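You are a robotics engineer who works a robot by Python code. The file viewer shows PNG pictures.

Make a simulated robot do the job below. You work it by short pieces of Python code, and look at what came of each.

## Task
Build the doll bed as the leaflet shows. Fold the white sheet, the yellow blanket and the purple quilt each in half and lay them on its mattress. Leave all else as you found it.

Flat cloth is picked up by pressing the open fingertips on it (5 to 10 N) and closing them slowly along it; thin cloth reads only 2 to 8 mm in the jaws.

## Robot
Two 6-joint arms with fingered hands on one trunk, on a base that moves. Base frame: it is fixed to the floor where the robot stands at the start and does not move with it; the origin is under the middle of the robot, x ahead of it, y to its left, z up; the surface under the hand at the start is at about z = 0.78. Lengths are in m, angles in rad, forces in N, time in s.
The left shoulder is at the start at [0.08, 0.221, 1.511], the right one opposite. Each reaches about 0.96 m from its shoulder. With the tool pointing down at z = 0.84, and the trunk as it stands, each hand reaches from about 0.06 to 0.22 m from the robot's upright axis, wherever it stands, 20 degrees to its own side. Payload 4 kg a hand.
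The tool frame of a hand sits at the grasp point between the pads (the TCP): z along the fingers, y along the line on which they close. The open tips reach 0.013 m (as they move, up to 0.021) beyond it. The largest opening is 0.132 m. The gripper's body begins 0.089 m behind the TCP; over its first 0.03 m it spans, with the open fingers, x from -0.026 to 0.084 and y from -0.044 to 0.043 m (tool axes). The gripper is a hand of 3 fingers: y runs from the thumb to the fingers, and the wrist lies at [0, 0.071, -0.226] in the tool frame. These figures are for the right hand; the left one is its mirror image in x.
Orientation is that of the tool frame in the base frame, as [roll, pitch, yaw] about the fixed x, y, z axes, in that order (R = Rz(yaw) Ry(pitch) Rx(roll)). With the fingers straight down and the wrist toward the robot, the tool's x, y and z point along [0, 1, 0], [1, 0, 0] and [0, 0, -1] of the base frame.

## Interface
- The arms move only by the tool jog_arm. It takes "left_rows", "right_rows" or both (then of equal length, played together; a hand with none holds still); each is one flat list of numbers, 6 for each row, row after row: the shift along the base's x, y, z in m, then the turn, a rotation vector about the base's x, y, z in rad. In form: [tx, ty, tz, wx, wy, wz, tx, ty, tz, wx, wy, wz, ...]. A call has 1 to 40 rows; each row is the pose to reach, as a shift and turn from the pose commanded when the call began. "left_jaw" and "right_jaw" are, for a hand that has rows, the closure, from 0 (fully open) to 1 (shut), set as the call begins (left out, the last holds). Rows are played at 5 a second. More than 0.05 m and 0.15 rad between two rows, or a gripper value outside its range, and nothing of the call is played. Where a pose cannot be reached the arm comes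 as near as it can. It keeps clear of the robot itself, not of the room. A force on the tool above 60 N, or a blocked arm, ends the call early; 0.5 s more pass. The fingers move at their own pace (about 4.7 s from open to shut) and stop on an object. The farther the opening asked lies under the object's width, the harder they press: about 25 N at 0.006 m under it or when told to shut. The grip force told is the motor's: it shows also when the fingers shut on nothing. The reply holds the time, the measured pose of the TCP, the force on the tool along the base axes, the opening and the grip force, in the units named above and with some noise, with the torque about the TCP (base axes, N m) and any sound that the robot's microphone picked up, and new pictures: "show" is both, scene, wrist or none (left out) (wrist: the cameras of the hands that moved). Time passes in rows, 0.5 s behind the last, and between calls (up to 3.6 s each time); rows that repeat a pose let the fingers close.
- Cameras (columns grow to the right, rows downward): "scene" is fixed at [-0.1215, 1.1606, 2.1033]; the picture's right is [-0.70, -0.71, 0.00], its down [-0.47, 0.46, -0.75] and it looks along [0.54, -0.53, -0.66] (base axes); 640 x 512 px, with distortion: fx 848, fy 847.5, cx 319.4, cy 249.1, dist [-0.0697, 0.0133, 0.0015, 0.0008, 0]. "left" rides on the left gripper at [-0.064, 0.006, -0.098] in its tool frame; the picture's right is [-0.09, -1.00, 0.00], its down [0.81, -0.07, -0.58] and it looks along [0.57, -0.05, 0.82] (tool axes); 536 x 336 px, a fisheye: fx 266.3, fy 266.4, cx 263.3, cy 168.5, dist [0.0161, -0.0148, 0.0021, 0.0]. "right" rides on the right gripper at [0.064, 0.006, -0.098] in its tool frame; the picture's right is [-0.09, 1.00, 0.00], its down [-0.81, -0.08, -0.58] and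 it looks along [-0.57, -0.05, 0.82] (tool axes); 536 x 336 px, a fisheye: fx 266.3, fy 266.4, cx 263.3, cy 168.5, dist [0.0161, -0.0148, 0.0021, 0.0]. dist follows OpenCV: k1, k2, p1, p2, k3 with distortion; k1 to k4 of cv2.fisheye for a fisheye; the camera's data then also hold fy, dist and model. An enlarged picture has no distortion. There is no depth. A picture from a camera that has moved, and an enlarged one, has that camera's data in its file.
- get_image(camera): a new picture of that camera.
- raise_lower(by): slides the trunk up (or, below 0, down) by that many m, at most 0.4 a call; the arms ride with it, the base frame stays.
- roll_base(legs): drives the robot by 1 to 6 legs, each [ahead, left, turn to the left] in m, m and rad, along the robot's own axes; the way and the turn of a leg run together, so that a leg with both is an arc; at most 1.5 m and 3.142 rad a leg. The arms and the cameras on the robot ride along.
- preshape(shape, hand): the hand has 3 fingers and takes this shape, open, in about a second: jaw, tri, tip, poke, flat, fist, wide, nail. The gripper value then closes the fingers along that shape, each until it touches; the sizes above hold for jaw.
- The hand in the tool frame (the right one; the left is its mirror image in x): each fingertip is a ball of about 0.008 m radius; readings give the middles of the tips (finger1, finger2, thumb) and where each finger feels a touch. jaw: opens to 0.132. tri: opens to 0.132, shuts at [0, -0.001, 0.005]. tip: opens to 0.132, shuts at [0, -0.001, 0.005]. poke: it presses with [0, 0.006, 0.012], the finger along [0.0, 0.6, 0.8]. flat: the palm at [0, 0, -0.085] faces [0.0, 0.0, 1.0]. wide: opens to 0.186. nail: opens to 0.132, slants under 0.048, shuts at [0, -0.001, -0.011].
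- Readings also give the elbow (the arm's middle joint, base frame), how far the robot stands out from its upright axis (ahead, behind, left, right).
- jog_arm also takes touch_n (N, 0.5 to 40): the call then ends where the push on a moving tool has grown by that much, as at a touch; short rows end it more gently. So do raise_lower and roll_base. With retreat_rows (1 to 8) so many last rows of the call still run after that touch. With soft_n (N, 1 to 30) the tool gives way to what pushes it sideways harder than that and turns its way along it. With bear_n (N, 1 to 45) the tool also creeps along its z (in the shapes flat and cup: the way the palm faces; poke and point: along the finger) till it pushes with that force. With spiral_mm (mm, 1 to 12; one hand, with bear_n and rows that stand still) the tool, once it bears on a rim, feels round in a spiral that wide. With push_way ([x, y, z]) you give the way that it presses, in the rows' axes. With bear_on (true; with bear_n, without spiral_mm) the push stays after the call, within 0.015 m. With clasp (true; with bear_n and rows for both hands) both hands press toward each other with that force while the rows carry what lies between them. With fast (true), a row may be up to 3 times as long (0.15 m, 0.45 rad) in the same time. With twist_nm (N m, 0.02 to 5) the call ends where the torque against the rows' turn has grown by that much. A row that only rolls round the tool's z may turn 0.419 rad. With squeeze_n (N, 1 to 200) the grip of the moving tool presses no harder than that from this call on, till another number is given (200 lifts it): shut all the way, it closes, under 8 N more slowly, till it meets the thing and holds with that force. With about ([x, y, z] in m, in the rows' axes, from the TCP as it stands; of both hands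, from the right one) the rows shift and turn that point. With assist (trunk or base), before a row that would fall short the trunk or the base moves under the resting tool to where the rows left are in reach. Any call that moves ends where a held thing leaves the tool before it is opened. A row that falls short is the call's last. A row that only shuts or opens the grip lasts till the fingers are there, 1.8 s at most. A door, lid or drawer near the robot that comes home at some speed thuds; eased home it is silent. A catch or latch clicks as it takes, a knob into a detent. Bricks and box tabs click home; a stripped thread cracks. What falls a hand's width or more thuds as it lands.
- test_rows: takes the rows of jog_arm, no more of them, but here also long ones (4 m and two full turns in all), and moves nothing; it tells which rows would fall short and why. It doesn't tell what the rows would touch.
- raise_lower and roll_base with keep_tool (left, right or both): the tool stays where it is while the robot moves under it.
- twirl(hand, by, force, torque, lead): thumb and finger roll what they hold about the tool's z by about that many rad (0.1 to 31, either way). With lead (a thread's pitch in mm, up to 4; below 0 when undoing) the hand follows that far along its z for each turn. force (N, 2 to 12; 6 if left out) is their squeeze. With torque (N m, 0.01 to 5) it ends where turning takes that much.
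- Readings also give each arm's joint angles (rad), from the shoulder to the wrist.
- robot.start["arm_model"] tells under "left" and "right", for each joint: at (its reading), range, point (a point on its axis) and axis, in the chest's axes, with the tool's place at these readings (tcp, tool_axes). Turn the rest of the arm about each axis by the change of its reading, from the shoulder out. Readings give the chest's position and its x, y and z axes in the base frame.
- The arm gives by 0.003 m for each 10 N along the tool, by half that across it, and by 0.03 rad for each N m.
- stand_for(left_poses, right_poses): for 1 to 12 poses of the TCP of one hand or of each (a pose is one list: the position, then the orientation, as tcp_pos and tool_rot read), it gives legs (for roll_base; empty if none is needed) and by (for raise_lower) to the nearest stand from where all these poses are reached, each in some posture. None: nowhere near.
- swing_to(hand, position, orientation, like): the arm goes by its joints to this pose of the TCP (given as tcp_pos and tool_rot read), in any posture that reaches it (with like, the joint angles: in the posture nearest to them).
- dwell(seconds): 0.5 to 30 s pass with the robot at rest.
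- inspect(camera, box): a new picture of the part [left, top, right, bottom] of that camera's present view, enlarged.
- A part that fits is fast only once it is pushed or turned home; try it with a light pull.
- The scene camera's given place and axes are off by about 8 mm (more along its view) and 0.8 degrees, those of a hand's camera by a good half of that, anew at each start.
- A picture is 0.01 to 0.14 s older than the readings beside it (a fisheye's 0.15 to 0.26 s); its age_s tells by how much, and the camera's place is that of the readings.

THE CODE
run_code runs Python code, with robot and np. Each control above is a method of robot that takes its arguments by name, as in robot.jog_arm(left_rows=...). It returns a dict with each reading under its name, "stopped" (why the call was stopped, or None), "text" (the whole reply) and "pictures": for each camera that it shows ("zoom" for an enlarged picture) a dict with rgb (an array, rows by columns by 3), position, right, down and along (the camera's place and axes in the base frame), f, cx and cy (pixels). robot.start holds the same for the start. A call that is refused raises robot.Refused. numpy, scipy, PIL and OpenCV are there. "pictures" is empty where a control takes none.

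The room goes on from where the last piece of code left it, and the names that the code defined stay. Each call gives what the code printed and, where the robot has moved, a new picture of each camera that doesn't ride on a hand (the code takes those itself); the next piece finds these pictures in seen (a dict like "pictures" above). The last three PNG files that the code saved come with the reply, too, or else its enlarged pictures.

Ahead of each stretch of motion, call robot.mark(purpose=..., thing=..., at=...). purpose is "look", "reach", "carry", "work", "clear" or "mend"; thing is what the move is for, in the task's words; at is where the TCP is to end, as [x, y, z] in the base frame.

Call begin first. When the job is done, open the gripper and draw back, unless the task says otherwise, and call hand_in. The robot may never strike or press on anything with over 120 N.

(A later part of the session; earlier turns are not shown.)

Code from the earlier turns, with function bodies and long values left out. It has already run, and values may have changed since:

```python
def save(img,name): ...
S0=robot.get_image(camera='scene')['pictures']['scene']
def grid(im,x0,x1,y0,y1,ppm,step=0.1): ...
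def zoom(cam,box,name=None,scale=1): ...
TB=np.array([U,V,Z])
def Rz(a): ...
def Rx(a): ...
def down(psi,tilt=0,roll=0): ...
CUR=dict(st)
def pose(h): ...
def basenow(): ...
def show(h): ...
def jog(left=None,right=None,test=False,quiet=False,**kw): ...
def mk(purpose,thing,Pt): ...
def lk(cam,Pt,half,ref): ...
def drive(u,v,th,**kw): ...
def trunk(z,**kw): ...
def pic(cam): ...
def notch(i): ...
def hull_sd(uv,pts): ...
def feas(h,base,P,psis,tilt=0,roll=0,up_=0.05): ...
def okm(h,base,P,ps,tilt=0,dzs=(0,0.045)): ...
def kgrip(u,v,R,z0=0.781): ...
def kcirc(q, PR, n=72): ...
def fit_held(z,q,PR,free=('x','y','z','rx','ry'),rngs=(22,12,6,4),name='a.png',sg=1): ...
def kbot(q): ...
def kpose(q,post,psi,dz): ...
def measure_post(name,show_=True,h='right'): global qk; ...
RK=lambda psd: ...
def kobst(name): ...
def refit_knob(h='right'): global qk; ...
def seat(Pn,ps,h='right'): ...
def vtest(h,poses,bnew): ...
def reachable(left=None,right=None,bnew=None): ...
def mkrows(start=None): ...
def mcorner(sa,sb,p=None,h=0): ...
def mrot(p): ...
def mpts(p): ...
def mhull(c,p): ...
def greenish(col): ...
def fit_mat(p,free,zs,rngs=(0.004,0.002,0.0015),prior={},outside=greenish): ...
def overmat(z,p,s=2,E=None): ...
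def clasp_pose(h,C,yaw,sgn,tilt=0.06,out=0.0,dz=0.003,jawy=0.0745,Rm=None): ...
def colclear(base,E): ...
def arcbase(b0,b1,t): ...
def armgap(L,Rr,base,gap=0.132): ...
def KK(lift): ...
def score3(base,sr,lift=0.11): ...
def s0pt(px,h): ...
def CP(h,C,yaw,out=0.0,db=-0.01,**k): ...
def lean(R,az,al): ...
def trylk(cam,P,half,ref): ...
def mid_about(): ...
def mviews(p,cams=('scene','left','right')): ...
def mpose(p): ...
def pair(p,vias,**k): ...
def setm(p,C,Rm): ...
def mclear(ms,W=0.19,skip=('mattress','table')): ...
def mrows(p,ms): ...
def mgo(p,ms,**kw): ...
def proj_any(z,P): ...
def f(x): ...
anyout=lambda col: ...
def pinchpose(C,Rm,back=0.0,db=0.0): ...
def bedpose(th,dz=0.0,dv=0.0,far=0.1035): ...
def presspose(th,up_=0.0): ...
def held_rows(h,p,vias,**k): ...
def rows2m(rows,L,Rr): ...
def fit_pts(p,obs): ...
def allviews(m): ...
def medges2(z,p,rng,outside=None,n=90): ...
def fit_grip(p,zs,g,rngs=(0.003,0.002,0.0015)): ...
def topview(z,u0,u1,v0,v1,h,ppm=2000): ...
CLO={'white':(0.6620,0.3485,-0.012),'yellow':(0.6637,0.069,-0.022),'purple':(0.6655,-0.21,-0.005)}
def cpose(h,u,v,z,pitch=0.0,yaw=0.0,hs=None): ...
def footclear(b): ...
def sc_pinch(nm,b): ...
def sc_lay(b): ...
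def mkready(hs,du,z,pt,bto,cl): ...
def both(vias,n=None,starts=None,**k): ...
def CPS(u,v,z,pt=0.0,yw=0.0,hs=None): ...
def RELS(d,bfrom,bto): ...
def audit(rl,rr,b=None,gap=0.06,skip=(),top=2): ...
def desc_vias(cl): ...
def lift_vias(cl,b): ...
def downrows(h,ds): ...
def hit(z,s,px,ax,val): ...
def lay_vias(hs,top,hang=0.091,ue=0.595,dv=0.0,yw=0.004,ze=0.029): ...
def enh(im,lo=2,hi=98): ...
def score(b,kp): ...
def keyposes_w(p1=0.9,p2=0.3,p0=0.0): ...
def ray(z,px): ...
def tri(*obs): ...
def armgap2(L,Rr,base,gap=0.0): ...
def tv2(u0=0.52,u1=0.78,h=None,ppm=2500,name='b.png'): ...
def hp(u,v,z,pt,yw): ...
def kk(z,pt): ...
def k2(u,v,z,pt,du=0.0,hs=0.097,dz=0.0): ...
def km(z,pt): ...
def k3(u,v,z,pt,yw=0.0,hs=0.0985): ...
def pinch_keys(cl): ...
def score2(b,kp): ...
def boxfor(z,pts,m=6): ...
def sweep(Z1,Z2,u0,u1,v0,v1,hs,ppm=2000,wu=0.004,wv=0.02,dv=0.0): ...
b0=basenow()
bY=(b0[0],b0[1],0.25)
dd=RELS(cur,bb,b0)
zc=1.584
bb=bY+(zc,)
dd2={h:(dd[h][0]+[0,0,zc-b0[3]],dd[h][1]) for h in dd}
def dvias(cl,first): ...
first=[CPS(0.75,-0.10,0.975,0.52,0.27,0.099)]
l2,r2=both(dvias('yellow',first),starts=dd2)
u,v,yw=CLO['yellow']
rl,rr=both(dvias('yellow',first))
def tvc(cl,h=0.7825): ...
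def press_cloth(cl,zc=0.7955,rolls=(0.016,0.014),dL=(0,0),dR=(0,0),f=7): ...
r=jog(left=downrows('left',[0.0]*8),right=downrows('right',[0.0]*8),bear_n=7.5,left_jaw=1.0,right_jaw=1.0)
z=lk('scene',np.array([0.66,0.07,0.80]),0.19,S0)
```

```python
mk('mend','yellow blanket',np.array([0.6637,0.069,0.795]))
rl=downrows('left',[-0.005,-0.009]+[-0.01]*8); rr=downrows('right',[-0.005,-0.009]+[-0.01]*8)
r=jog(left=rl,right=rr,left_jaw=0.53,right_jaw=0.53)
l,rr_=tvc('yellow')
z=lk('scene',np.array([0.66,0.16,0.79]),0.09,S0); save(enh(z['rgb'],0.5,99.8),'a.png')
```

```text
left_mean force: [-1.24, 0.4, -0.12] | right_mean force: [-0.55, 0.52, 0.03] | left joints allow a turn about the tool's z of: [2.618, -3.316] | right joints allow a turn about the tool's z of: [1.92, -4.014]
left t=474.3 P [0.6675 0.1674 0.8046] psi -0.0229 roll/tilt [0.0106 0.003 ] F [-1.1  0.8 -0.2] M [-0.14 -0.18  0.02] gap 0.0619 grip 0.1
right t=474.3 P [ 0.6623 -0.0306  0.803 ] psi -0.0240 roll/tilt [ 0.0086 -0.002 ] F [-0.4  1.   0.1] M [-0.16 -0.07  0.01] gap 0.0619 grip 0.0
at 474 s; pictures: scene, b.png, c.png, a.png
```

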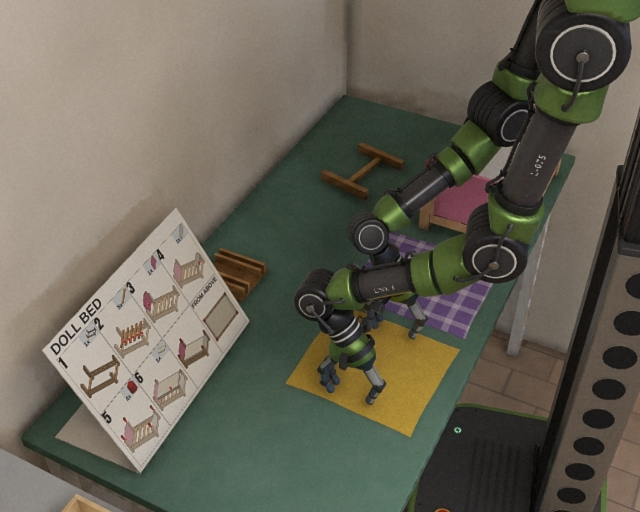

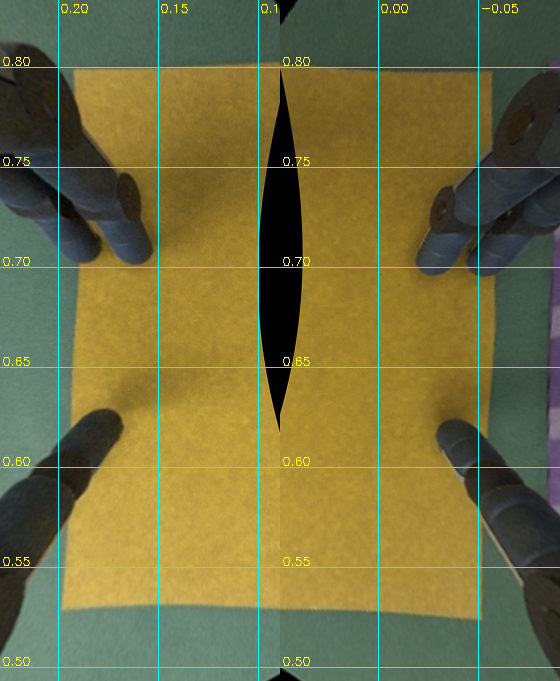

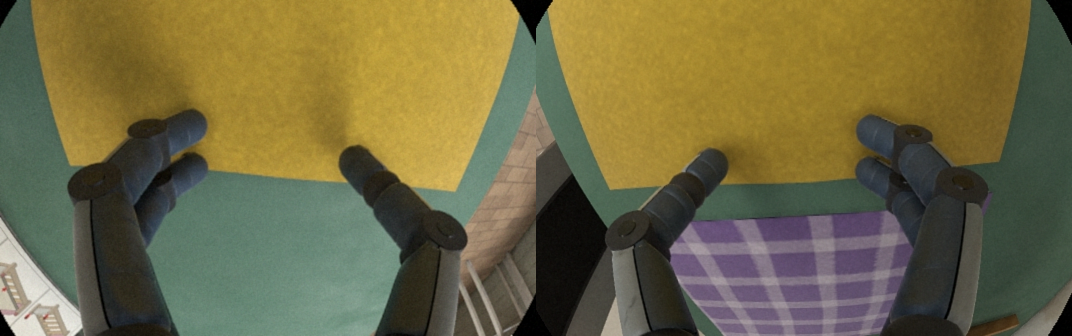

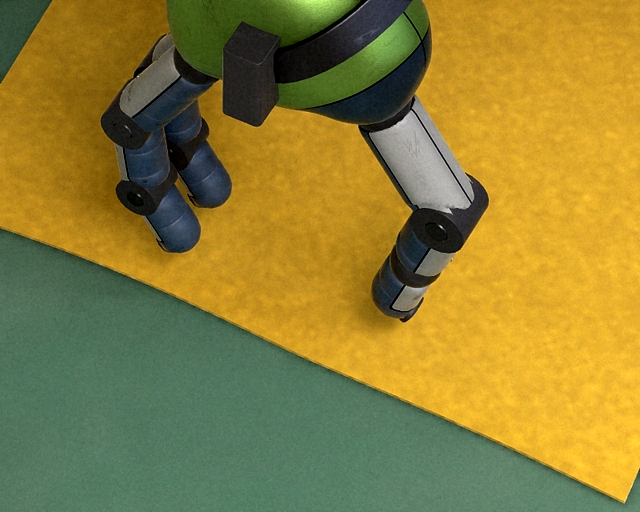

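```python
M0={h:np.array(CUR[h+'_ft_torque']) for h in ('left','right')}; F0={h:np.array(CUR[h+'_wrist_force']) for h in ('left','right')}
r=press_cloth('yellow',zc=0.794,rolls=(0.007,0.007),dL=(-0.003,0),dR=(-0.001,0),f=9)
def lever():
    for h in ('left','right'):
        dM=TB@(np.array(CUR[h+'_ft_torque'])-M0[h]); dF=TB@(np.array(CUR[h+'_wrist_force'])-F0[h]); print(h,'dF',np.round(dF,1),'lever',round(-dM[1]/dF[2],3))
lever()
```

```text
left joints allow a turn about the tool's z of: [2.618, -3.316] | right joints allow a turn about the tool's z of: [1.745, -4.014]
left t=476.4 P [0.6655 0.1667 0.7952] psi -0.0210 roll/tilt [-0.0004  0.002 ] F [-0.3  0.8 10.3] M [-0.08 -0.12  0.03] gap 0.0616 grip 0.0
right t=476.4 P [ 0.6615 -0.0312  0.795 ] psi -0.0260 roll/tilt [-0.0036 -0.002 ] F [-0.4 -1.8  9.3] M [-0.29 -0.35 -0.07] gap 0.0619 grip 0.1
[[-0.0123, 0.0383, 0.0048], [0.0121, 0.0392, 0.0055], [0.0, -0.0398, 0.0051]] None
[[0.0119, 0.0391, 0.006], [-0.012, 0.0388, 0.0067], [-0.0004, -0.0397, 0.0046]] None
left dF [ 0.9  0.  10.5] lever -0.005
right dF [ 0.1 -2.8  9.2] lever 0.031
at 476 s; pictures: scene
```

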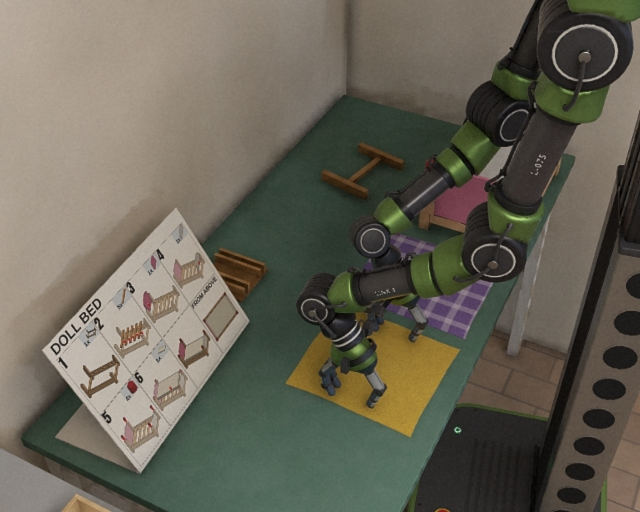

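```python
def rollrows(h,dr,n,dz=0.0):
    P,R=pose(h); return [(P-[0,0,dz],R@Rx(dr))]*n
r=jog(left=rollrows('left',-0.007,6),right=rollrows('right',-0.010,6),bear_n=9,left_jaw=0.75,right_jaw=0.75)
for h in ('left','right'): print(CUR[h+'_fingertips'],r.get(h+'_touch'))
lever()
l,rr_=tvc('yellow')
z=lk('scene',np.array([0.66,0.07,0.80]),0.17,S0); save(z['rgb'],'a.png')
```

```text
left_mean force: [-0.22, 0.29, 6.19] | right_mean force: [0.36, 0.07, 5.32] | left joints allow a turn about the tool's z of: [2.618, -3.142] | right joints allow a turn about the tool's z of: [1.745, -4.014]
left t=478.3 P [0.6653 0.1671 0.7923] psi -0.0210 roll/tilt [-0.0056  0.002 ] F [-0.4  0.2 11.3] M [-0.09 -0.06  0.01] gap 0.0161 grip 1.2
right t=478.3 P [ 0.6611 -0.0301  0.7918] psi -0.0240 roll/tilt [-0.0036 -0.002 ] F [-0.8 -0.6 11.2] M [-0.09 -0.05  0.02] gap 0.0161 grip 0.8
[[-0.0116, 0.0114, 0.0024], [0.0117, 0.012, 0.0022], [-0.0003, -0.0095, 0.001]] None
[[0.012, 0.0099, 0.0024], [-0.0118, 0.0103, 0.0011], [0.0003, -0.0093, 0.0007]] None
left dF [ 0.7 -0.5 11.5] lever -0.011
right dF [-0.4 -1.6 11.1] lever -0.002
at 478 s; pictures: scene, b.png, c.png, a.png
```

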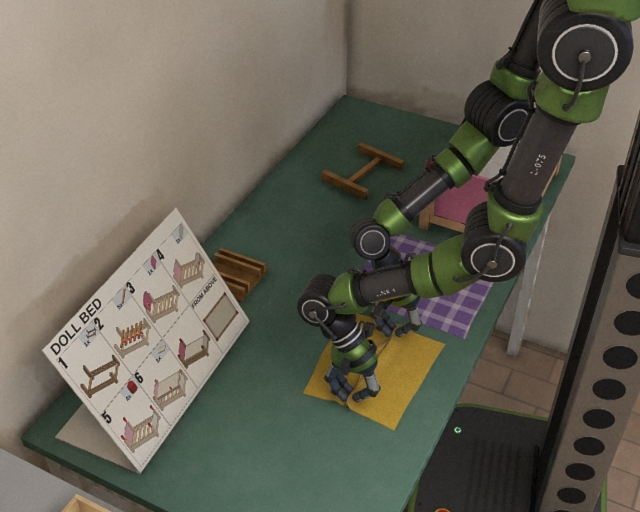

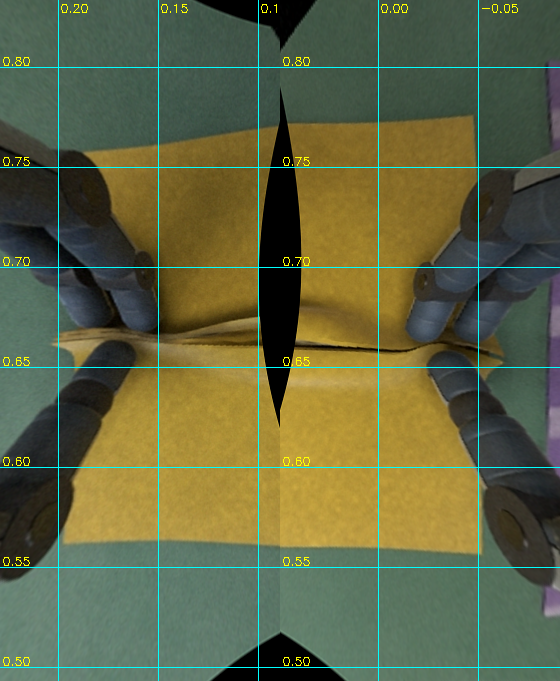

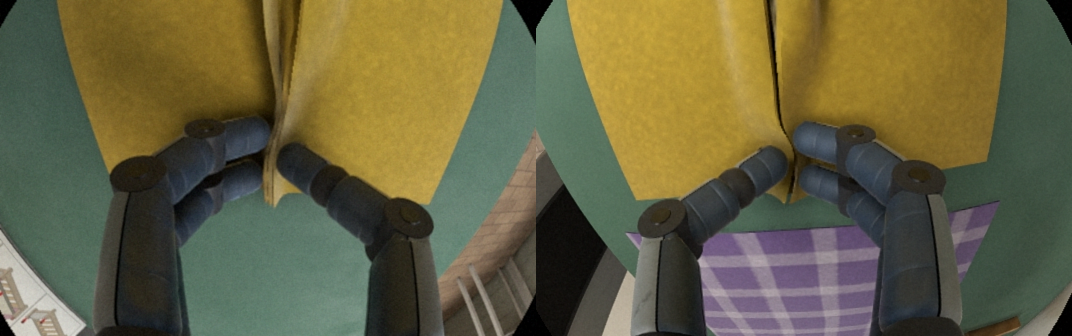

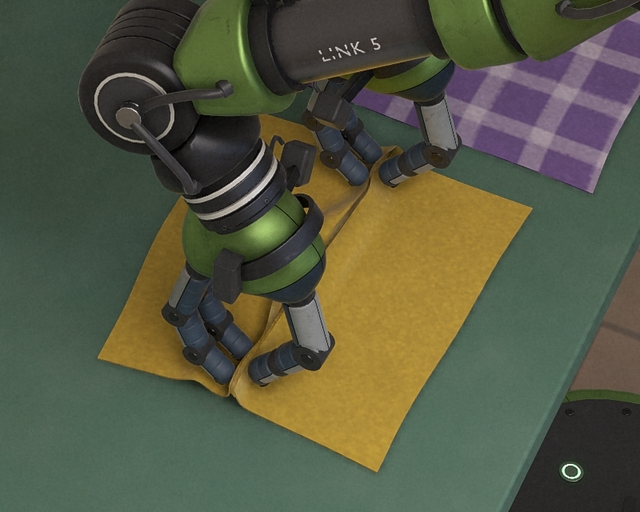

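```python
ZL=zoom('left',[190,0,370,220]); ZR=zoom('right',[160,0,340,220]); save(np.hstack([enh(ZL['rgb'],0.5,99.8),enh(ZR['rgb'],0.5,99.8)]),'a.png')
z=lk('scene',np.array([0.666,0.18,0.795]),0.05,S0); save(enh(z['rgb'],0.5,99.8),'b.png')
z=lk('scene',np.array([0.663,0.03,0.795]),0.085,S0); save(enh(z['rgb'],0.5,99.8),'c.png')
```

```text
at 478 s; pictures: a.png, b.png, c.png
```

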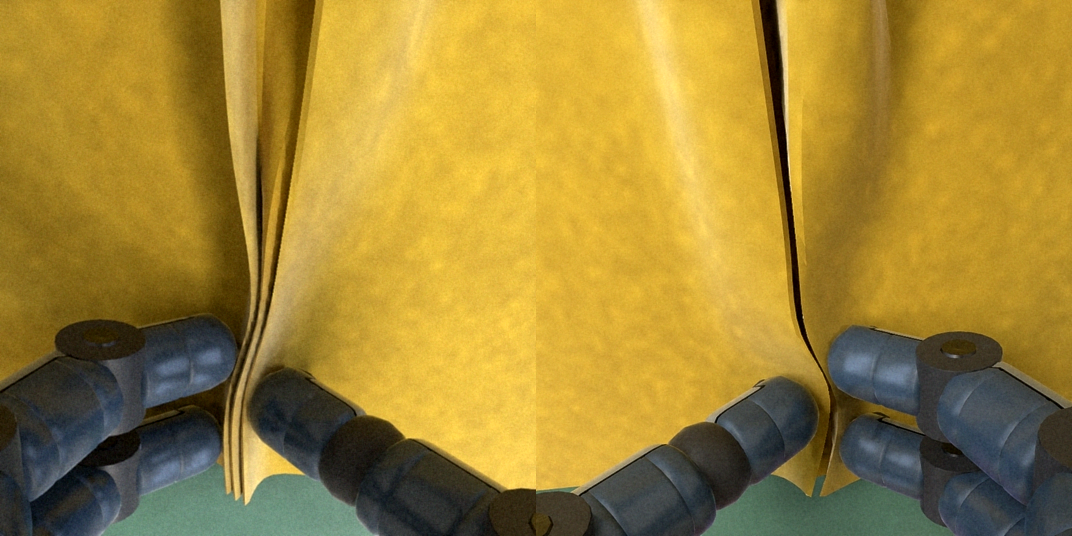

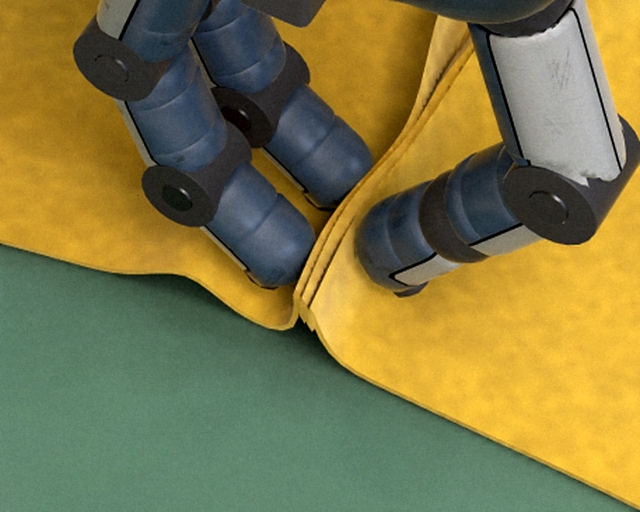

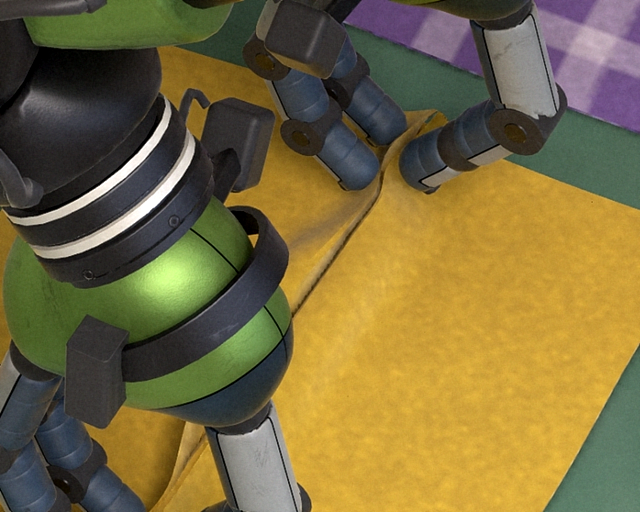

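```python
mk('mend','yellow blanket',np.array([0.6637,0.069,0.795]))
r=jog(left=downrows('left',[-0.003,-0.005]),right=downrows('right',[-0.003,-0.005]))
for h in ('left','right'): print(CUR[h+'_fingertips'],r.get(h+'_touch'))
l,rr_=tvc('yellow')
```

```text
left joints allow a turn about the tool's z of: [2.618, -3.316] | right joints allow a turn about the tool's z of: [1.745, -4.014]
left t=479.4 P [0.6655 0.1672 0.7945] psi -0.0210 roll/tilt [-0.0036  0.002 ] F [0.2 0.4 2.7] M [-0.05 -0.02  0.01] gap 0.0136 grip 0.8
right t=479.4 P [ 0.6614 -0.03    0.7942] psi -0.0260 roll/tilt [-0.0036 -0.004 ] F [0.5 1.1 2.6] M [-0.08  0.05  0.01] gap 0.0133 grip 0.4
[[-0.0121, 0.0139, 0.0049], [0.0119, 0.0144, 0.0046], [0.0, -0.0128, 0.0031]] None
[[0.0127, 0.0131, 0.0049], [-0.0116, 0.0135, 0.0037], [0.0003, -0.0126, 0.0025]] None
at 479 s; pictures: scene, b.png, c.png
```

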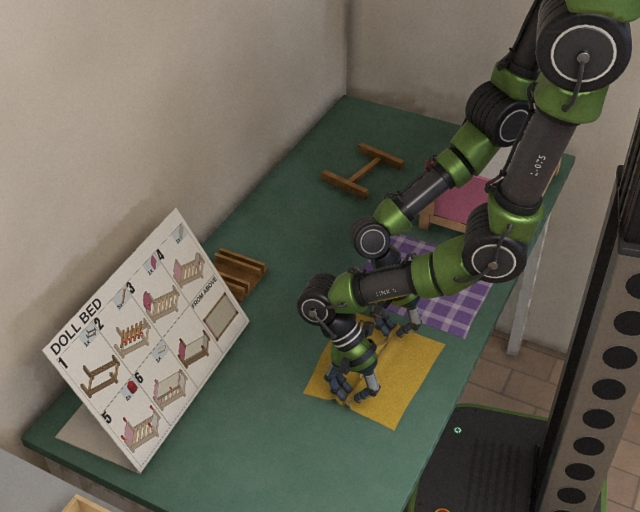

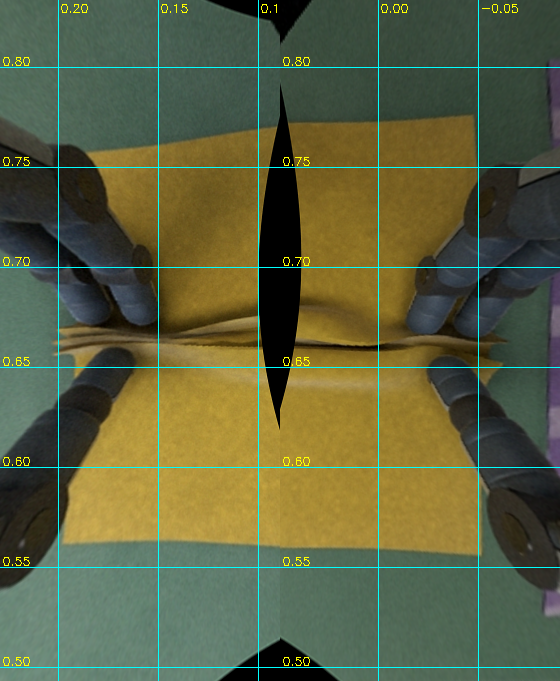

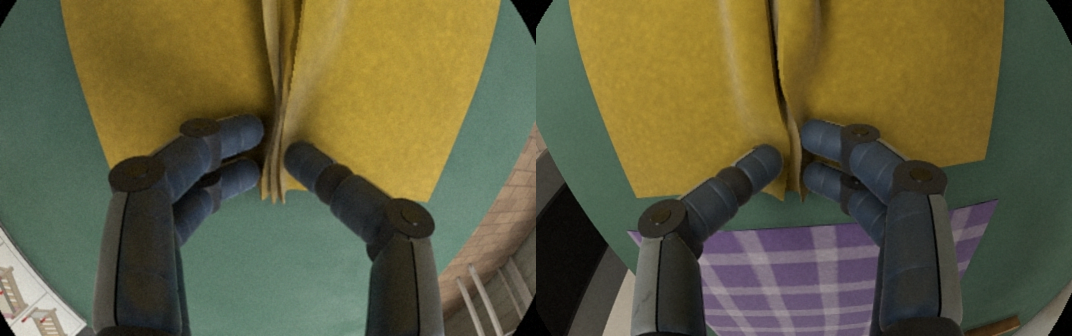

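```python
r=jog(left=downrows('left',[0.0003]*10),right=downrows('right',[0.0003]*10),bear_n=2.5,left_jaw=0.25,right_jaw=0.42)
for h in ('left','right'): print(CUR[h+'_fingertips'],r.get(h+'_touch'))
l,rr_=tvc('yellow')
z=lk('scene',np.array([0.66,0.07,0.80]),0.17,S0); save(z['rgb'],'a.png')
```

```text
left_mean force: [0.59, 1.08, 3.51] | right_mean force: [1.34, 0.6, 3.36] | left joints allow a turn about the tool's z of: [2.618, -3.316] | right joints allow a turn about the tool's z of: [1.745, -4.014]
left t=482.4 P [0.6658 0.1668 0.7952] psi -0.0230 roll/tilt [-0.0036  0.002 ] F [1.5 0.8 3.1] M [-0.14  0.05  0.03] gap 0.0451 grip 0.1
right t=482.4 P [ 0.6615 -0.0299  0.7947] psi -0.0260 roll/tilt [-0.0056 -0.004 ] F [1.5 0.1 3.6] M [-0.05 -0.1   0.03] gap 0.0406 grip 0.3
[[-0.012, 0.0316, 0.0051], [0.0117, 0.0288, 0.0046], [-0.0002, -0.0314, 0.0043]] None
[[0.0116, 0.0287, 0.0053], [-0.0125, 0.0292, 0.0048], [-0.0002, -0.027, 0.0038]] None
at 482 s; pictures: scene, b.png, c.png, a.png
```

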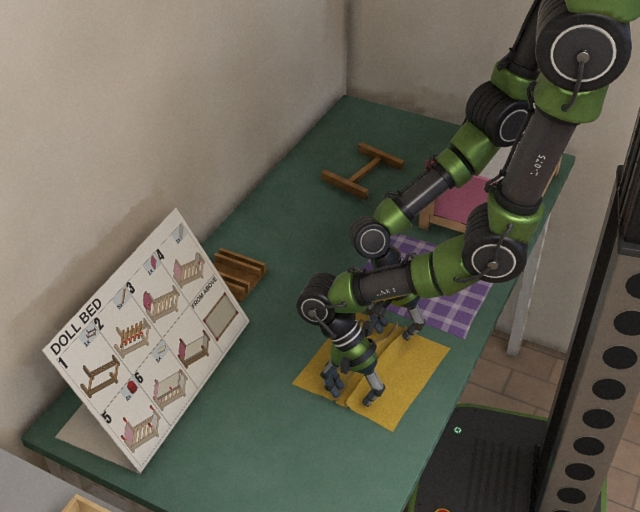

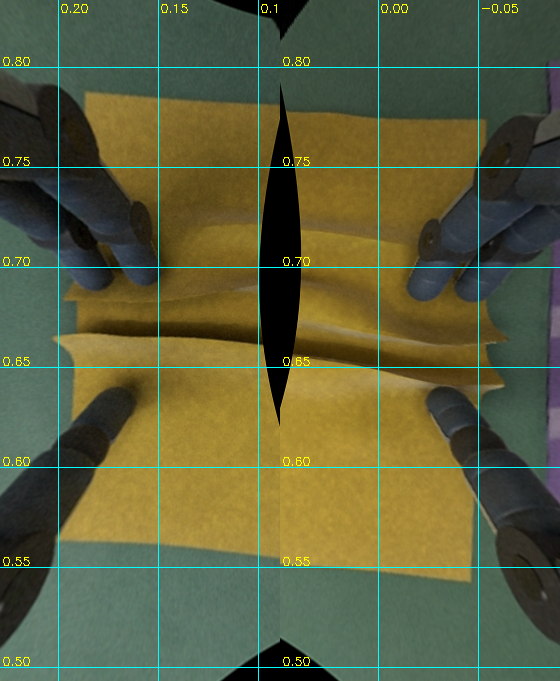

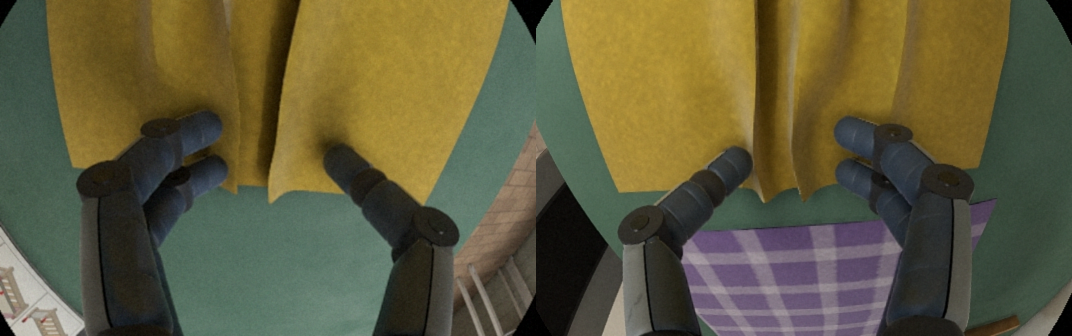

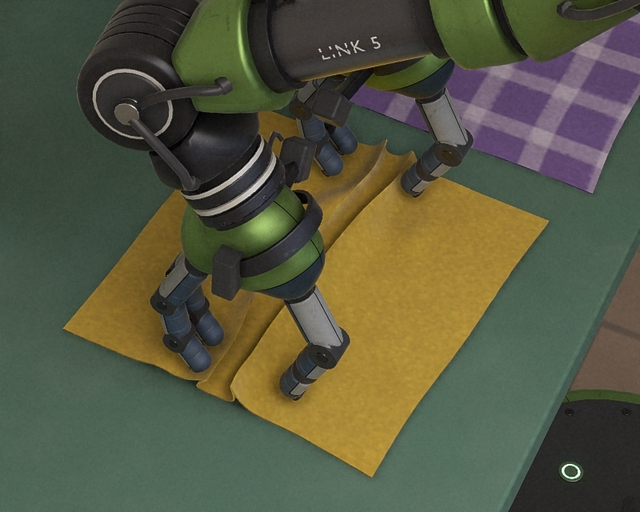

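```python
def thumbdrag(h,dist,pt=0.33):
    P,R=pose(h); t=np.array(CUR[h+'_fingertips'][2]); Ct=P+R@t; rows=[]
    for a,s in ((0.12,0.0),(0.24,0.02),(pt,0.12),(pt,0.32),(pt,0.55),(pt,0.78),(pt,0.94),(pt,1.0)):
        R2=R@Rx(-a); rows.append((Ct+[-dist*s,0,-0.0003]-R2@t,R2))
    return rows
rl,rr=thumbdrag('left',0.062),thumbdrag('right',0.052)
assert audit(rl,rr,gap=0.045) and reachable(rl,rr)
mk('mend','yellow blanket',0.5*(rl[-1][0]+rr[-1][0]))
r=jog(left=rl,right=rr,bear_n=4,push_way=[0,0,-1],left_jaw=0.66,right_jaw=0.68)
for h in ('left','right'): print(CUR[h+'_fingertips'],r.get(h+'_touch'))
CLO0=dict(CLO); CLO['yellow']=(0.645,0.069,0.02)
l,rr_=tvc('yellow')
z=lk('scene',np.array([0.65,0.07,0.80]),0.18,S0); save(z['rgb'],'a.png')
```

```text
left n=8 m=0.31 col=0.138  clear: [('table', 'cam', 0.099, 0), ('table', 'palm', 0.1, 0)]
  right n=8 m=0.57 col=0.185  clear: [('table', 'palm', 0.098, 2), ('table', 'cam', 0.098, 0)]
right_touch: [-, -, [0.0002, -0.0315, 0.0142]] | left joints allow a turn about the tool's z of: [2.269, -2.967] | right joints allow a turn about the tool's z of: [1.222, -4.538]
left t=484.7 P [0.6034 0.1676 0.8044] psi -0.0230 roll/tilt [-0.3336  0.0031] F [ 7.   0.4 10.5] M [-0.14  0.17  0.02] gap 0.0434 grip 0.1
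right t=484.7 P [ 0.6083 -0.0294  0.8034] psi -0.0230 roll/tilt [-0.3336  0.    ] F [ 6.8 -1.2 10.1] M [0.09 0.18 0.04] gap 0.0413 grip 0.1
[[-0.0123, 0.0302, 0.0046], [0.0126, 0.03, 0.0052], [0.0002, -0.0297, 0.0038]] None
[[0.0116, 0.0287, 0.0053], [-0.0125, 0.0292, 0.0048], [-0.0003, -0.0291, 0.0038]] [None, None, [0.0002, -0.0315, 0.0142]]
at 485 s; pictures: scene, b.png, c.png, a.png
```

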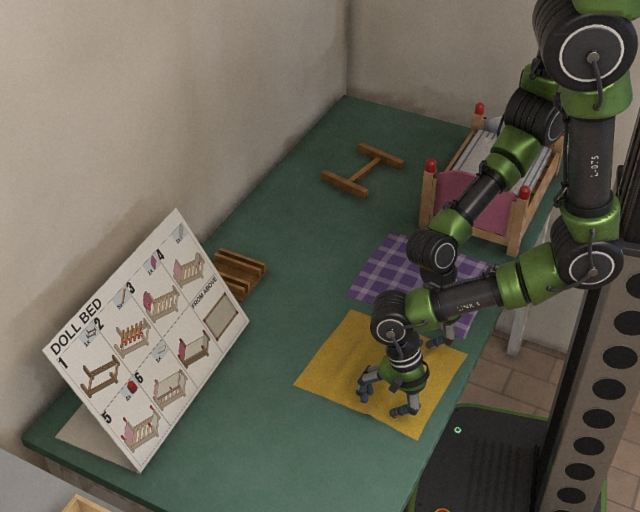

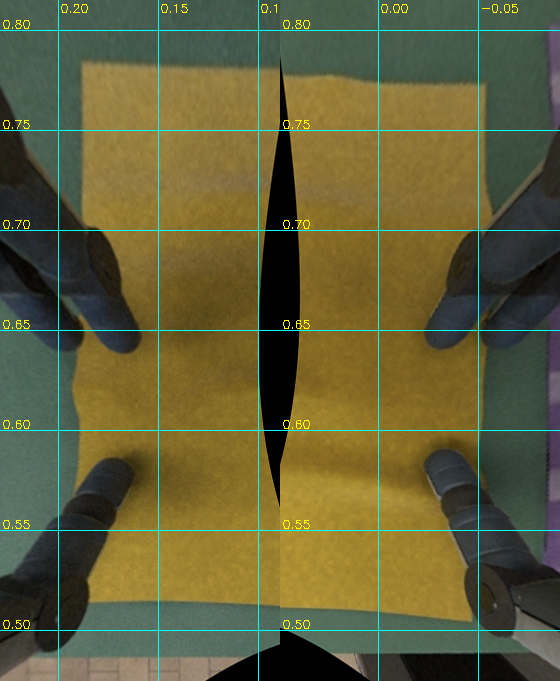

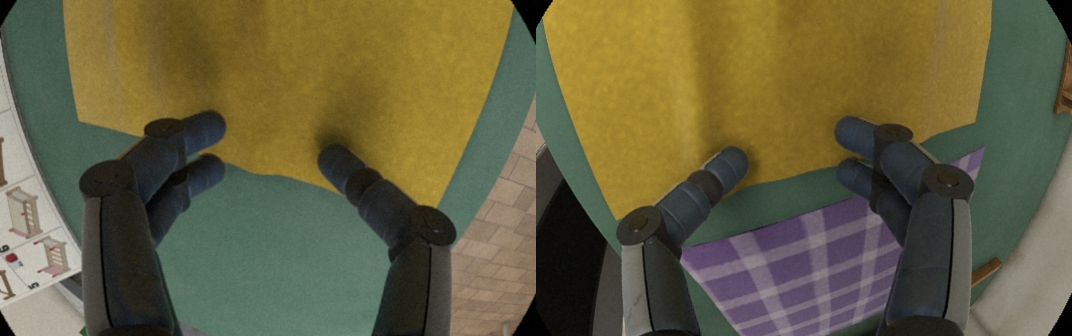

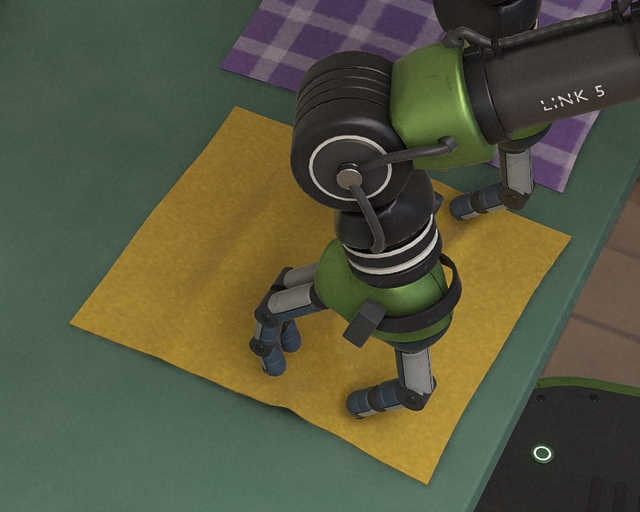

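```python
CLO['yellow']=(0.644,0.0695,-0.05)
u,v,yw=CLO['yellow']
mk('mend','yellow blanket',np.array([u,v,0.795]))
cur={h:(pose(h)[0]+[0.002,0,0.014],pose(h)[1]) for h in ('left','right')}
rl,rr=both([cur,CPS(u-0.008,v,0.808,0.08,yw,0.099),CPS(u,v,0.799,-0.01,yw,0.099)],vmax=0.016,wmax=0.08)
assert audit(rl,rr,gap=0.04) and reachable(rl,rr)
r=jog(left=rl,right=rr,left_jaw=0.715,right_jaw=0.715)
l,rr_=tvc('yellow')
```

```text
left n=8 m=0.21 col=0.137  clear: [('table', 'palm', 0.103, 0), ('table', 'cam', 0.105, 7)]
  right n=8 m=0.50 col=0.185  clear: [('table', 'palm', 0.102, 0), ('table', 'cam', 0.105, 7)]
left joints allow a turn about the tool's z of: [2.443, -3.316] | right joints allow a turn about the tool's z of: [1.745, -4.189]
left t=487.1 P [0.6454 0.1678 0.8   ] psi -0.0490 roll/tilt [-0.0004 -0.005 ] F [-0.5  0.3  0.3] M [-0.04 -0.09  0.02] gap 0.0374 grip 0.0
right t=487.1 P [ 0.6365 -0.0301  0.8008] psi -0.0470 roll/tilt [-0.0036  0.    ] F [-0.2  1.   0.5] M [-0.15 -0.06  0.02] gap 0.0371 grip 0.1
at 487 s; pictures: scene, b.png, c.png
```

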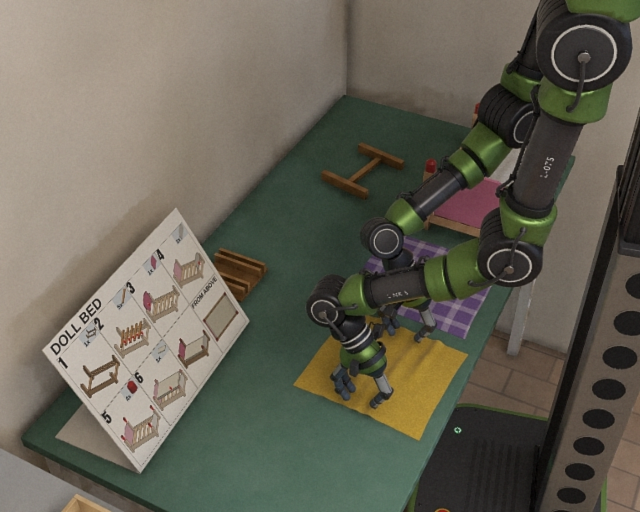

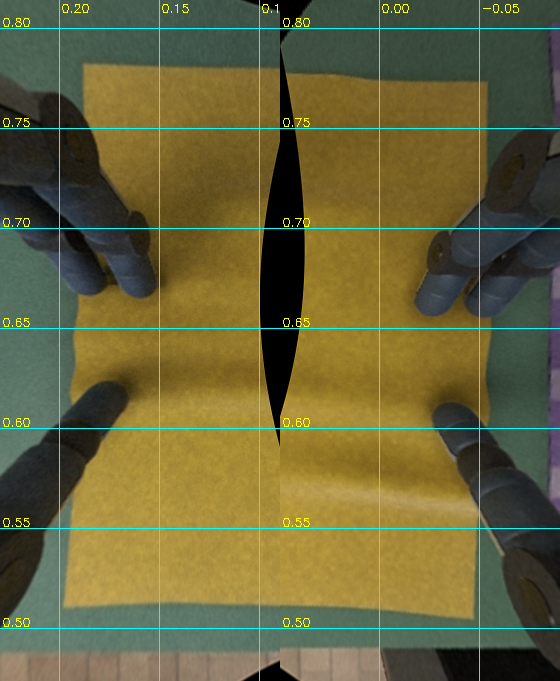

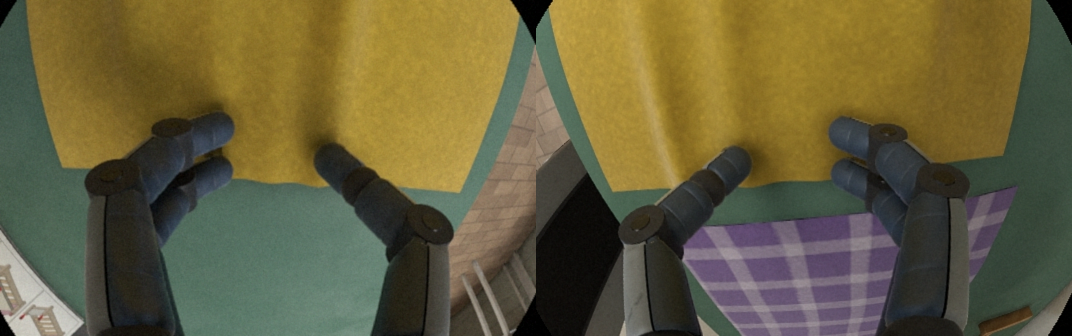

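```python
M0={h:np.array(CUR[h+'_ft_torque']) for h in ('left','right')}; F0={h:np.array(CUR[h+'_wrist_force']) for h in ('left','right')}
rows=[]
for h,ro,du in (('left',-0.001,0.001),('right',0.0,0.0005)):
    P,R=pose(h); R=Rz(-0.048)@down(0,0,ro); dz=P[2]-0.7935
    rows.append([(P+[du,0,-dz*s],R) for s in (0.5,0.85,1.0,1.0,1.0)])
r=jog(left=rows[0],right=rows[1],bear_n=8); lever()
r=jog(left=downrows('left',[0.0]*6),right=downrows('right',[0.0]*6),bear_n=8.5,left_jaw=0.87,right_jaw=0.87)
for h in ('left','right'): print(CUR[h+'_fingertips'],r.get(h+'_touch'))
lever()
l,rr_=tvc('yellow')
ZL=zoom('left',[190,0,370,220]); ZR=zoom('right',[160,0,340,220]); save(np.hstack([enh(ZL['rgb'],0.5,99.8),enh(ZR['rgb'],0.5,99.8)]),'a.png')
```

```text
left_mean force: [-1.31, 1.58, 11.54] | right_mean force: [0.89, -1.98, 11.71] | left joints allow a turn about the tool's z of: [2.443, -3.316] | right joints allow a turn about the tool's z of: [1.745, -4.189]
left t=488.8 P [0.6463 0.1681 0.7951] psi -0.0490 roll/tilt [0.0004 0.007 ] F [-0.9  1.9 10.3] M [-0.24  0.06  0.04] gap 0.0367 grip 0.1
right t=488.8 P [ 0.6381 -0.0307  0.7943] psi -0.0509 roll/tilt [-0.0056 -0.005 ] F [ 0.5 -1.8  9.4] M [-0.1  -0.22 -0.03] gap 0.0385 grip 0.1
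left dF [-0.3  1.6 10. ] lever -0.015
right dF [ 0.7 -2.8  8.9] lever 0.018
left_mean force: [-0.17, 1.2, 9.65] | left_touch: [-, -, [-0.0023, -0.0085, 0.013]] | right_mean force: [-0.09, 0.59, 9.03] | left joints allow a turn about the tool's z of: [2.443, -3.316] | right joints allow a turn about the tool's z of: [1.745, -4.189]
left t=491.8 P [0.647  0.1677 0.7931] psi -0.0490 roll/tilt [-0.0036  0.007 ] F [-0.1  0.8  9.2] M [-0.18 -0.05  0.04] gap 0.0109 grip 0.9
right t=491.8 P [ 0.6377 -0.0295  0.7927] psi -0.0490 roll/tilt [ 0.0006 -0.003 ] F [-0.7  1.3  8. ] M [-0.11 -0.08  0.02] gap 0.0091 grip 0.5
[[-0.0122, 0.0109, 0.0032], [0.0123, 0.0117, 0.0031], [-0.0002, -0.0081, 0.0016]] [None, None, [-0.0023, -0.0085, 0.013]]
[[0.0122, 0.0108, 0.0028], [-0.0122, 0.0123, 0.0029], [-0.0001, -0.007, 0.0019]] None
left dF [0.5 0.5 8.9] lever -0.005
right dF [-0.5  0.3  7.5] lever 0.003
at 492 s; pictures: scene, b.png, c.png, a.png
```

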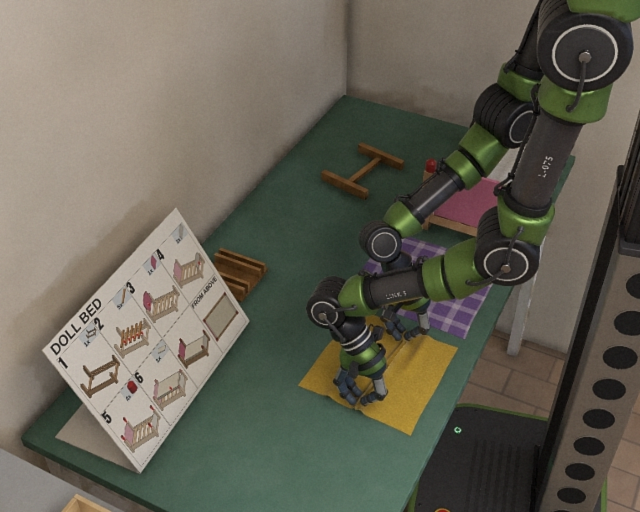

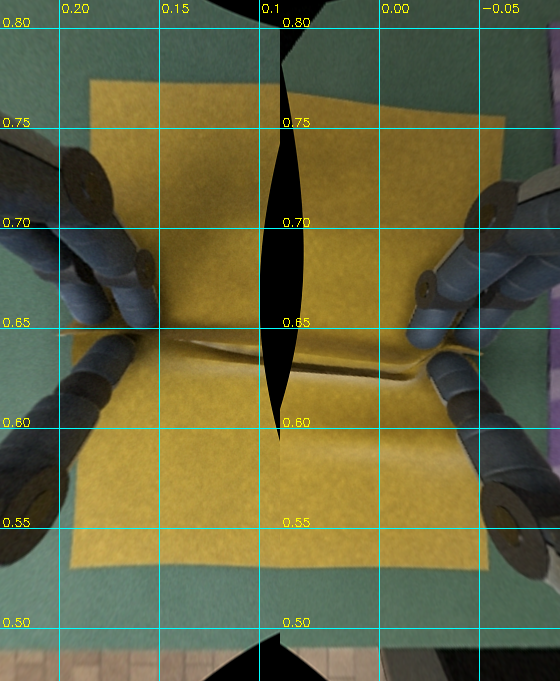

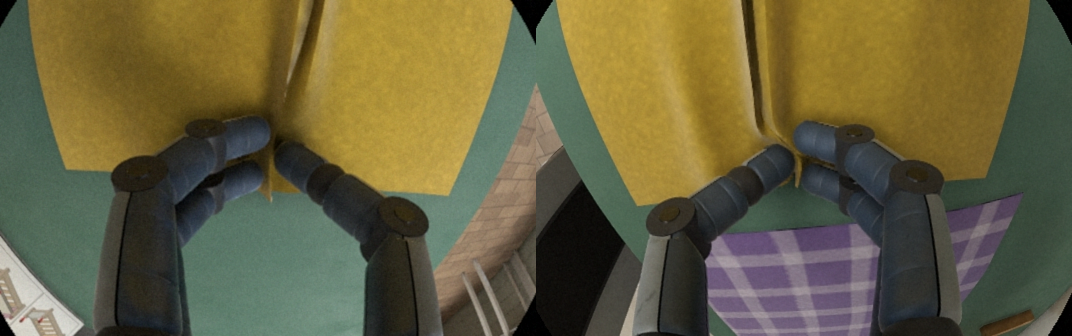

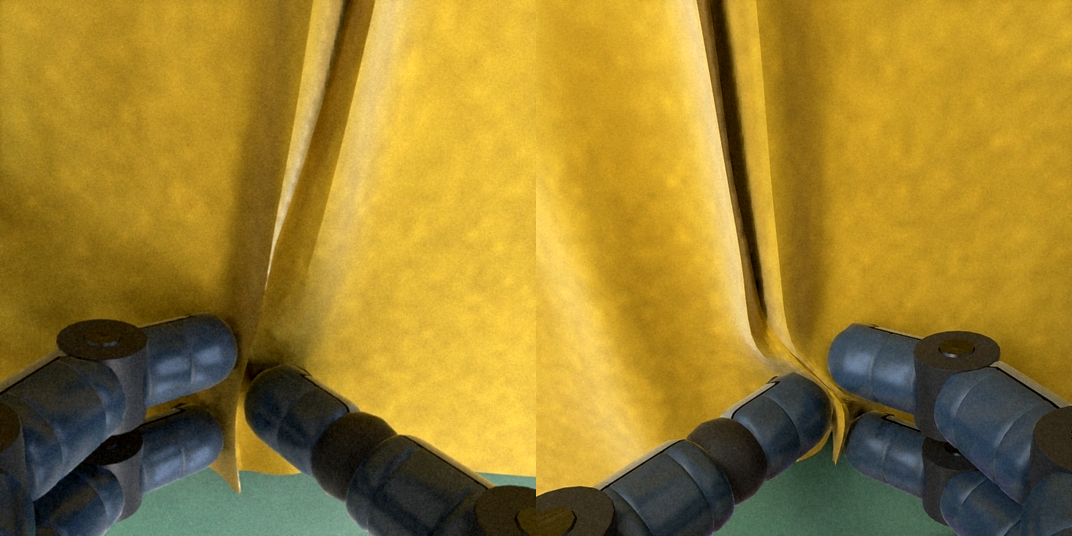

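```python
r=jog(left=downrows('left',[0.0]*3),right=downrows('right',[0.0]*3),bear_n=8,left_jaw=1.0,right_jaw=1.0)
for h in ('left','right'): print(CUR[h+'_fingertips'],r.get(h+'_touch'))
assert not r['stopped'] and min(CUR['left_finger_force'],CUR['right_finger_force'])>15
cen=0.5*(pose('left')[0]+pose('right')[0]); d=pose('left')[0]-pose('right')[0]; HY=np.linalg.norm(d[:2])/2-0.0005; yw=np.arctan2(-d[0],d[1]); print(cen,HY,yw)
mk('carry','yellow blanket',np.array([0.595,-0.569,0.895]))
rl,rr=both([CPS(cen[0],cen[1],0.808,0.03,yw,HY),CPS(cen[0]+0.005,cen[1],0.85,0.2,yw,HY)],vmax=0.016)
assert audit(rl,rr,gap=0.0) and reachable(rl,rr)
r=jog(left=rl,right=rr)
l=pic('left'); rr_=pic('right'); save(np.hstack([l['rgb'],rr_['rgb']]),'c.png')
z=lk('scene',np.array([0.65,0.07,0.82]),0.17,S0); save(z['rgb'],'a.png')
```

```text
left_mean force: [1.43, 0.53, 6.96] | right_mean force: [1.67, 1.48, 6.7] | left joints allow a turn about the tool's z of: [2.443, -3.316] | right joints allow a turn about the tool's z of: [1.745, -4.189]
left t=492.8 P [0.6479 0.1676 0.7925] psi -0.0490 roll/tilt [-0.0056  0.007 ] F [1.8 0.1 7.7] M [-0.2  -0.16  0.04] gap 0.0098 grip 25.5
right t=492.8 P [ 0.6388 -0.0295  0.7921] psi -0.0490 roll/tilt [-0.0016 -0.002 ] F [2.2 0.4 7.4] M [-0.11 -0.03  0.05] gap 0.0073 grip 24.9
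[[-0.0123, 0.0106, 0.0033], [0.0122, 0.0097, 0.0027], [0.0003, -0.0058, 0.0009]] None
[[0.0119, 0.0084, 0.0034], [-0.0125, 0.0079, 0.003], [-0.0002, -0.0043, 0.0008]] None
[0.6433 0.0691 0.7923] 0.09818801852302032 -0.04634710453361665
  left n=6 m=0.20 col=0.174  clear: [('table', 'cam', 0.097, 0), ('table', 'palm', 0.098, 0)]
  right n=6 m=0.46 col=0.192  clear: [('table', 'cam', 0.097, 0), ('table', 'palm', 0.098, 0)]
left joints allow a turn about the tool's z of: [2.443, -2.967] | right joints allow a turn about the tool's z of: [1.571, -4.363]
left t=495.1 P [0.6499 0.1675 0.8522] psi -0.0439 roll/tilt [-0.2106 -0.0051] F [-0.5 -1.7 -0.1] M [ 0.06 -0.07 -0.01] gap 0.0095 grip 24.6
right t=495.1 P [ 0.6415 -0.0296  0.8517] psi -0.0510 roll/tilt [-0.2096  0.0051] F [-0.9  1.8 -0.2] M [-0.08 -0.14 -0.01] gap 0.007 grip 25.5
at 495 s; pictures: scene, c.png, a.png
```

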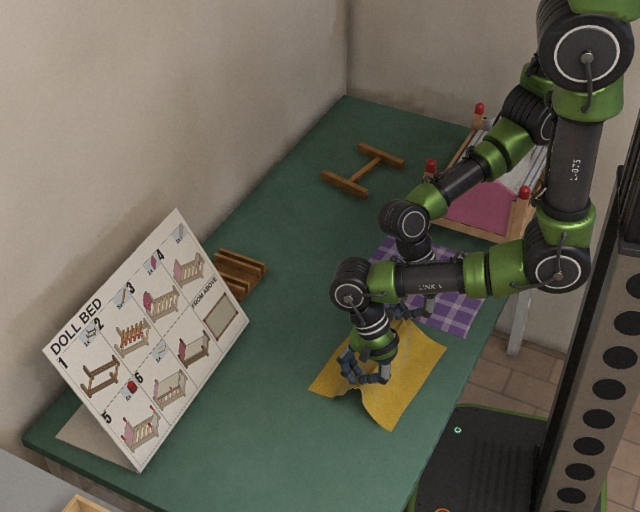

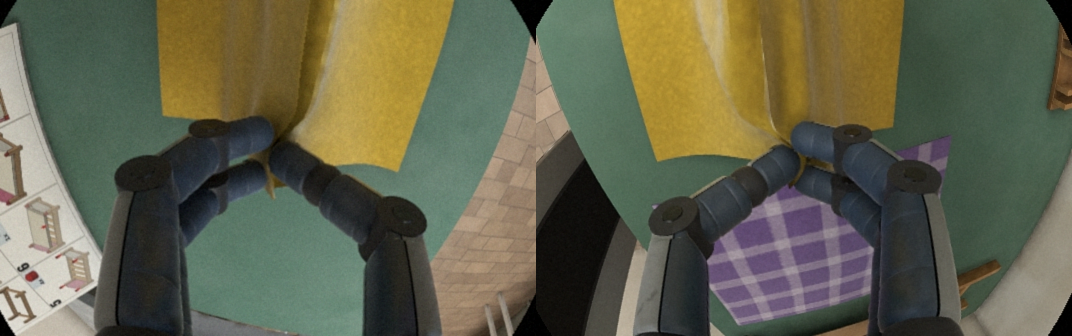

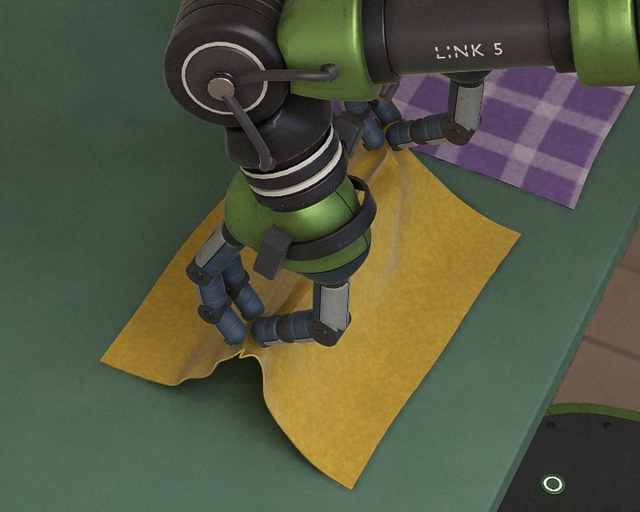

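```python
HY=0.0975; b0=basenow(); bL=(b0[0],b0[1],-0.375)
tr=CPS(0.735,-0.568,1.125,0.95,0.005,HY); d=RELS(tr,b0,bL); print({h:np.round(d[h][0],3) for h in d})
rl,rr=both([CPS(0.665,0.062,0.94,0.52,-0.02,HY),CPS(0.77,-0.05,1.06,0.85,0.24,HY),d],vmax=0.036)
ok=audit(rl,rr,gap=0.0,top=3); g_=min(armgap2(a,c,basenow()) for a,c in zip(rl,rr)); print(g_)
assert ok and g_[0]>0.005 and reachable(rl,rr)
r=jog(left=rl,right=rr); assert not r['stopped']
r=drive(*bL); assert not r['stopped']
show('left'); show('right')
l=pic('left'); rr_=pic('right'); save(np.hstack([l['rgb'],rr_['rgb']]),'c.png')
z=lk('scene',np.array([0.74,-0.50,1.05]),0.13,S0); save(z['rgb'],'a.png'); ZS=z
ZL=zoom('left',[230,0,470,190]); ZR=zoom('right',[60,0,300,190]); save(np.hstack([enh(ZL['rgb'],1,99.5),enh(ZR['rgb'],1,99.5)]),'b.png')
```

```text
{'left': array([ 0.844, -0.206,  1.128]), 'right': array([ 0.955, -0.366,  1.128])}
  left n=19 m=0.13 col=0.130  clear: [('table', 'palm', 0.159, 0), ('postFL', 'finger', 0.187, 18), ('head', 'finger', 0.203, 18)]
  right n=19 m=0.19 col=0.153  clear: [('table', 'palm', 0.159, 0), ('postFL', 'finger', 0.16, 14), ('postNL', 'elbow', 0.164, 17)]
(0.004, 'cam', 'cam')
Traceback (most recent call last):
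  File "code251", line 5, in <module>
    assert ok and g_[0]>0.005 and reachable(rl,rr)
           ^^^^^^^^^^^^^^^^^^^^^^^^^^^^^^^^^^^^^^^
AssertionError
at 495 s; pictures: none, as the robot has not moved
```

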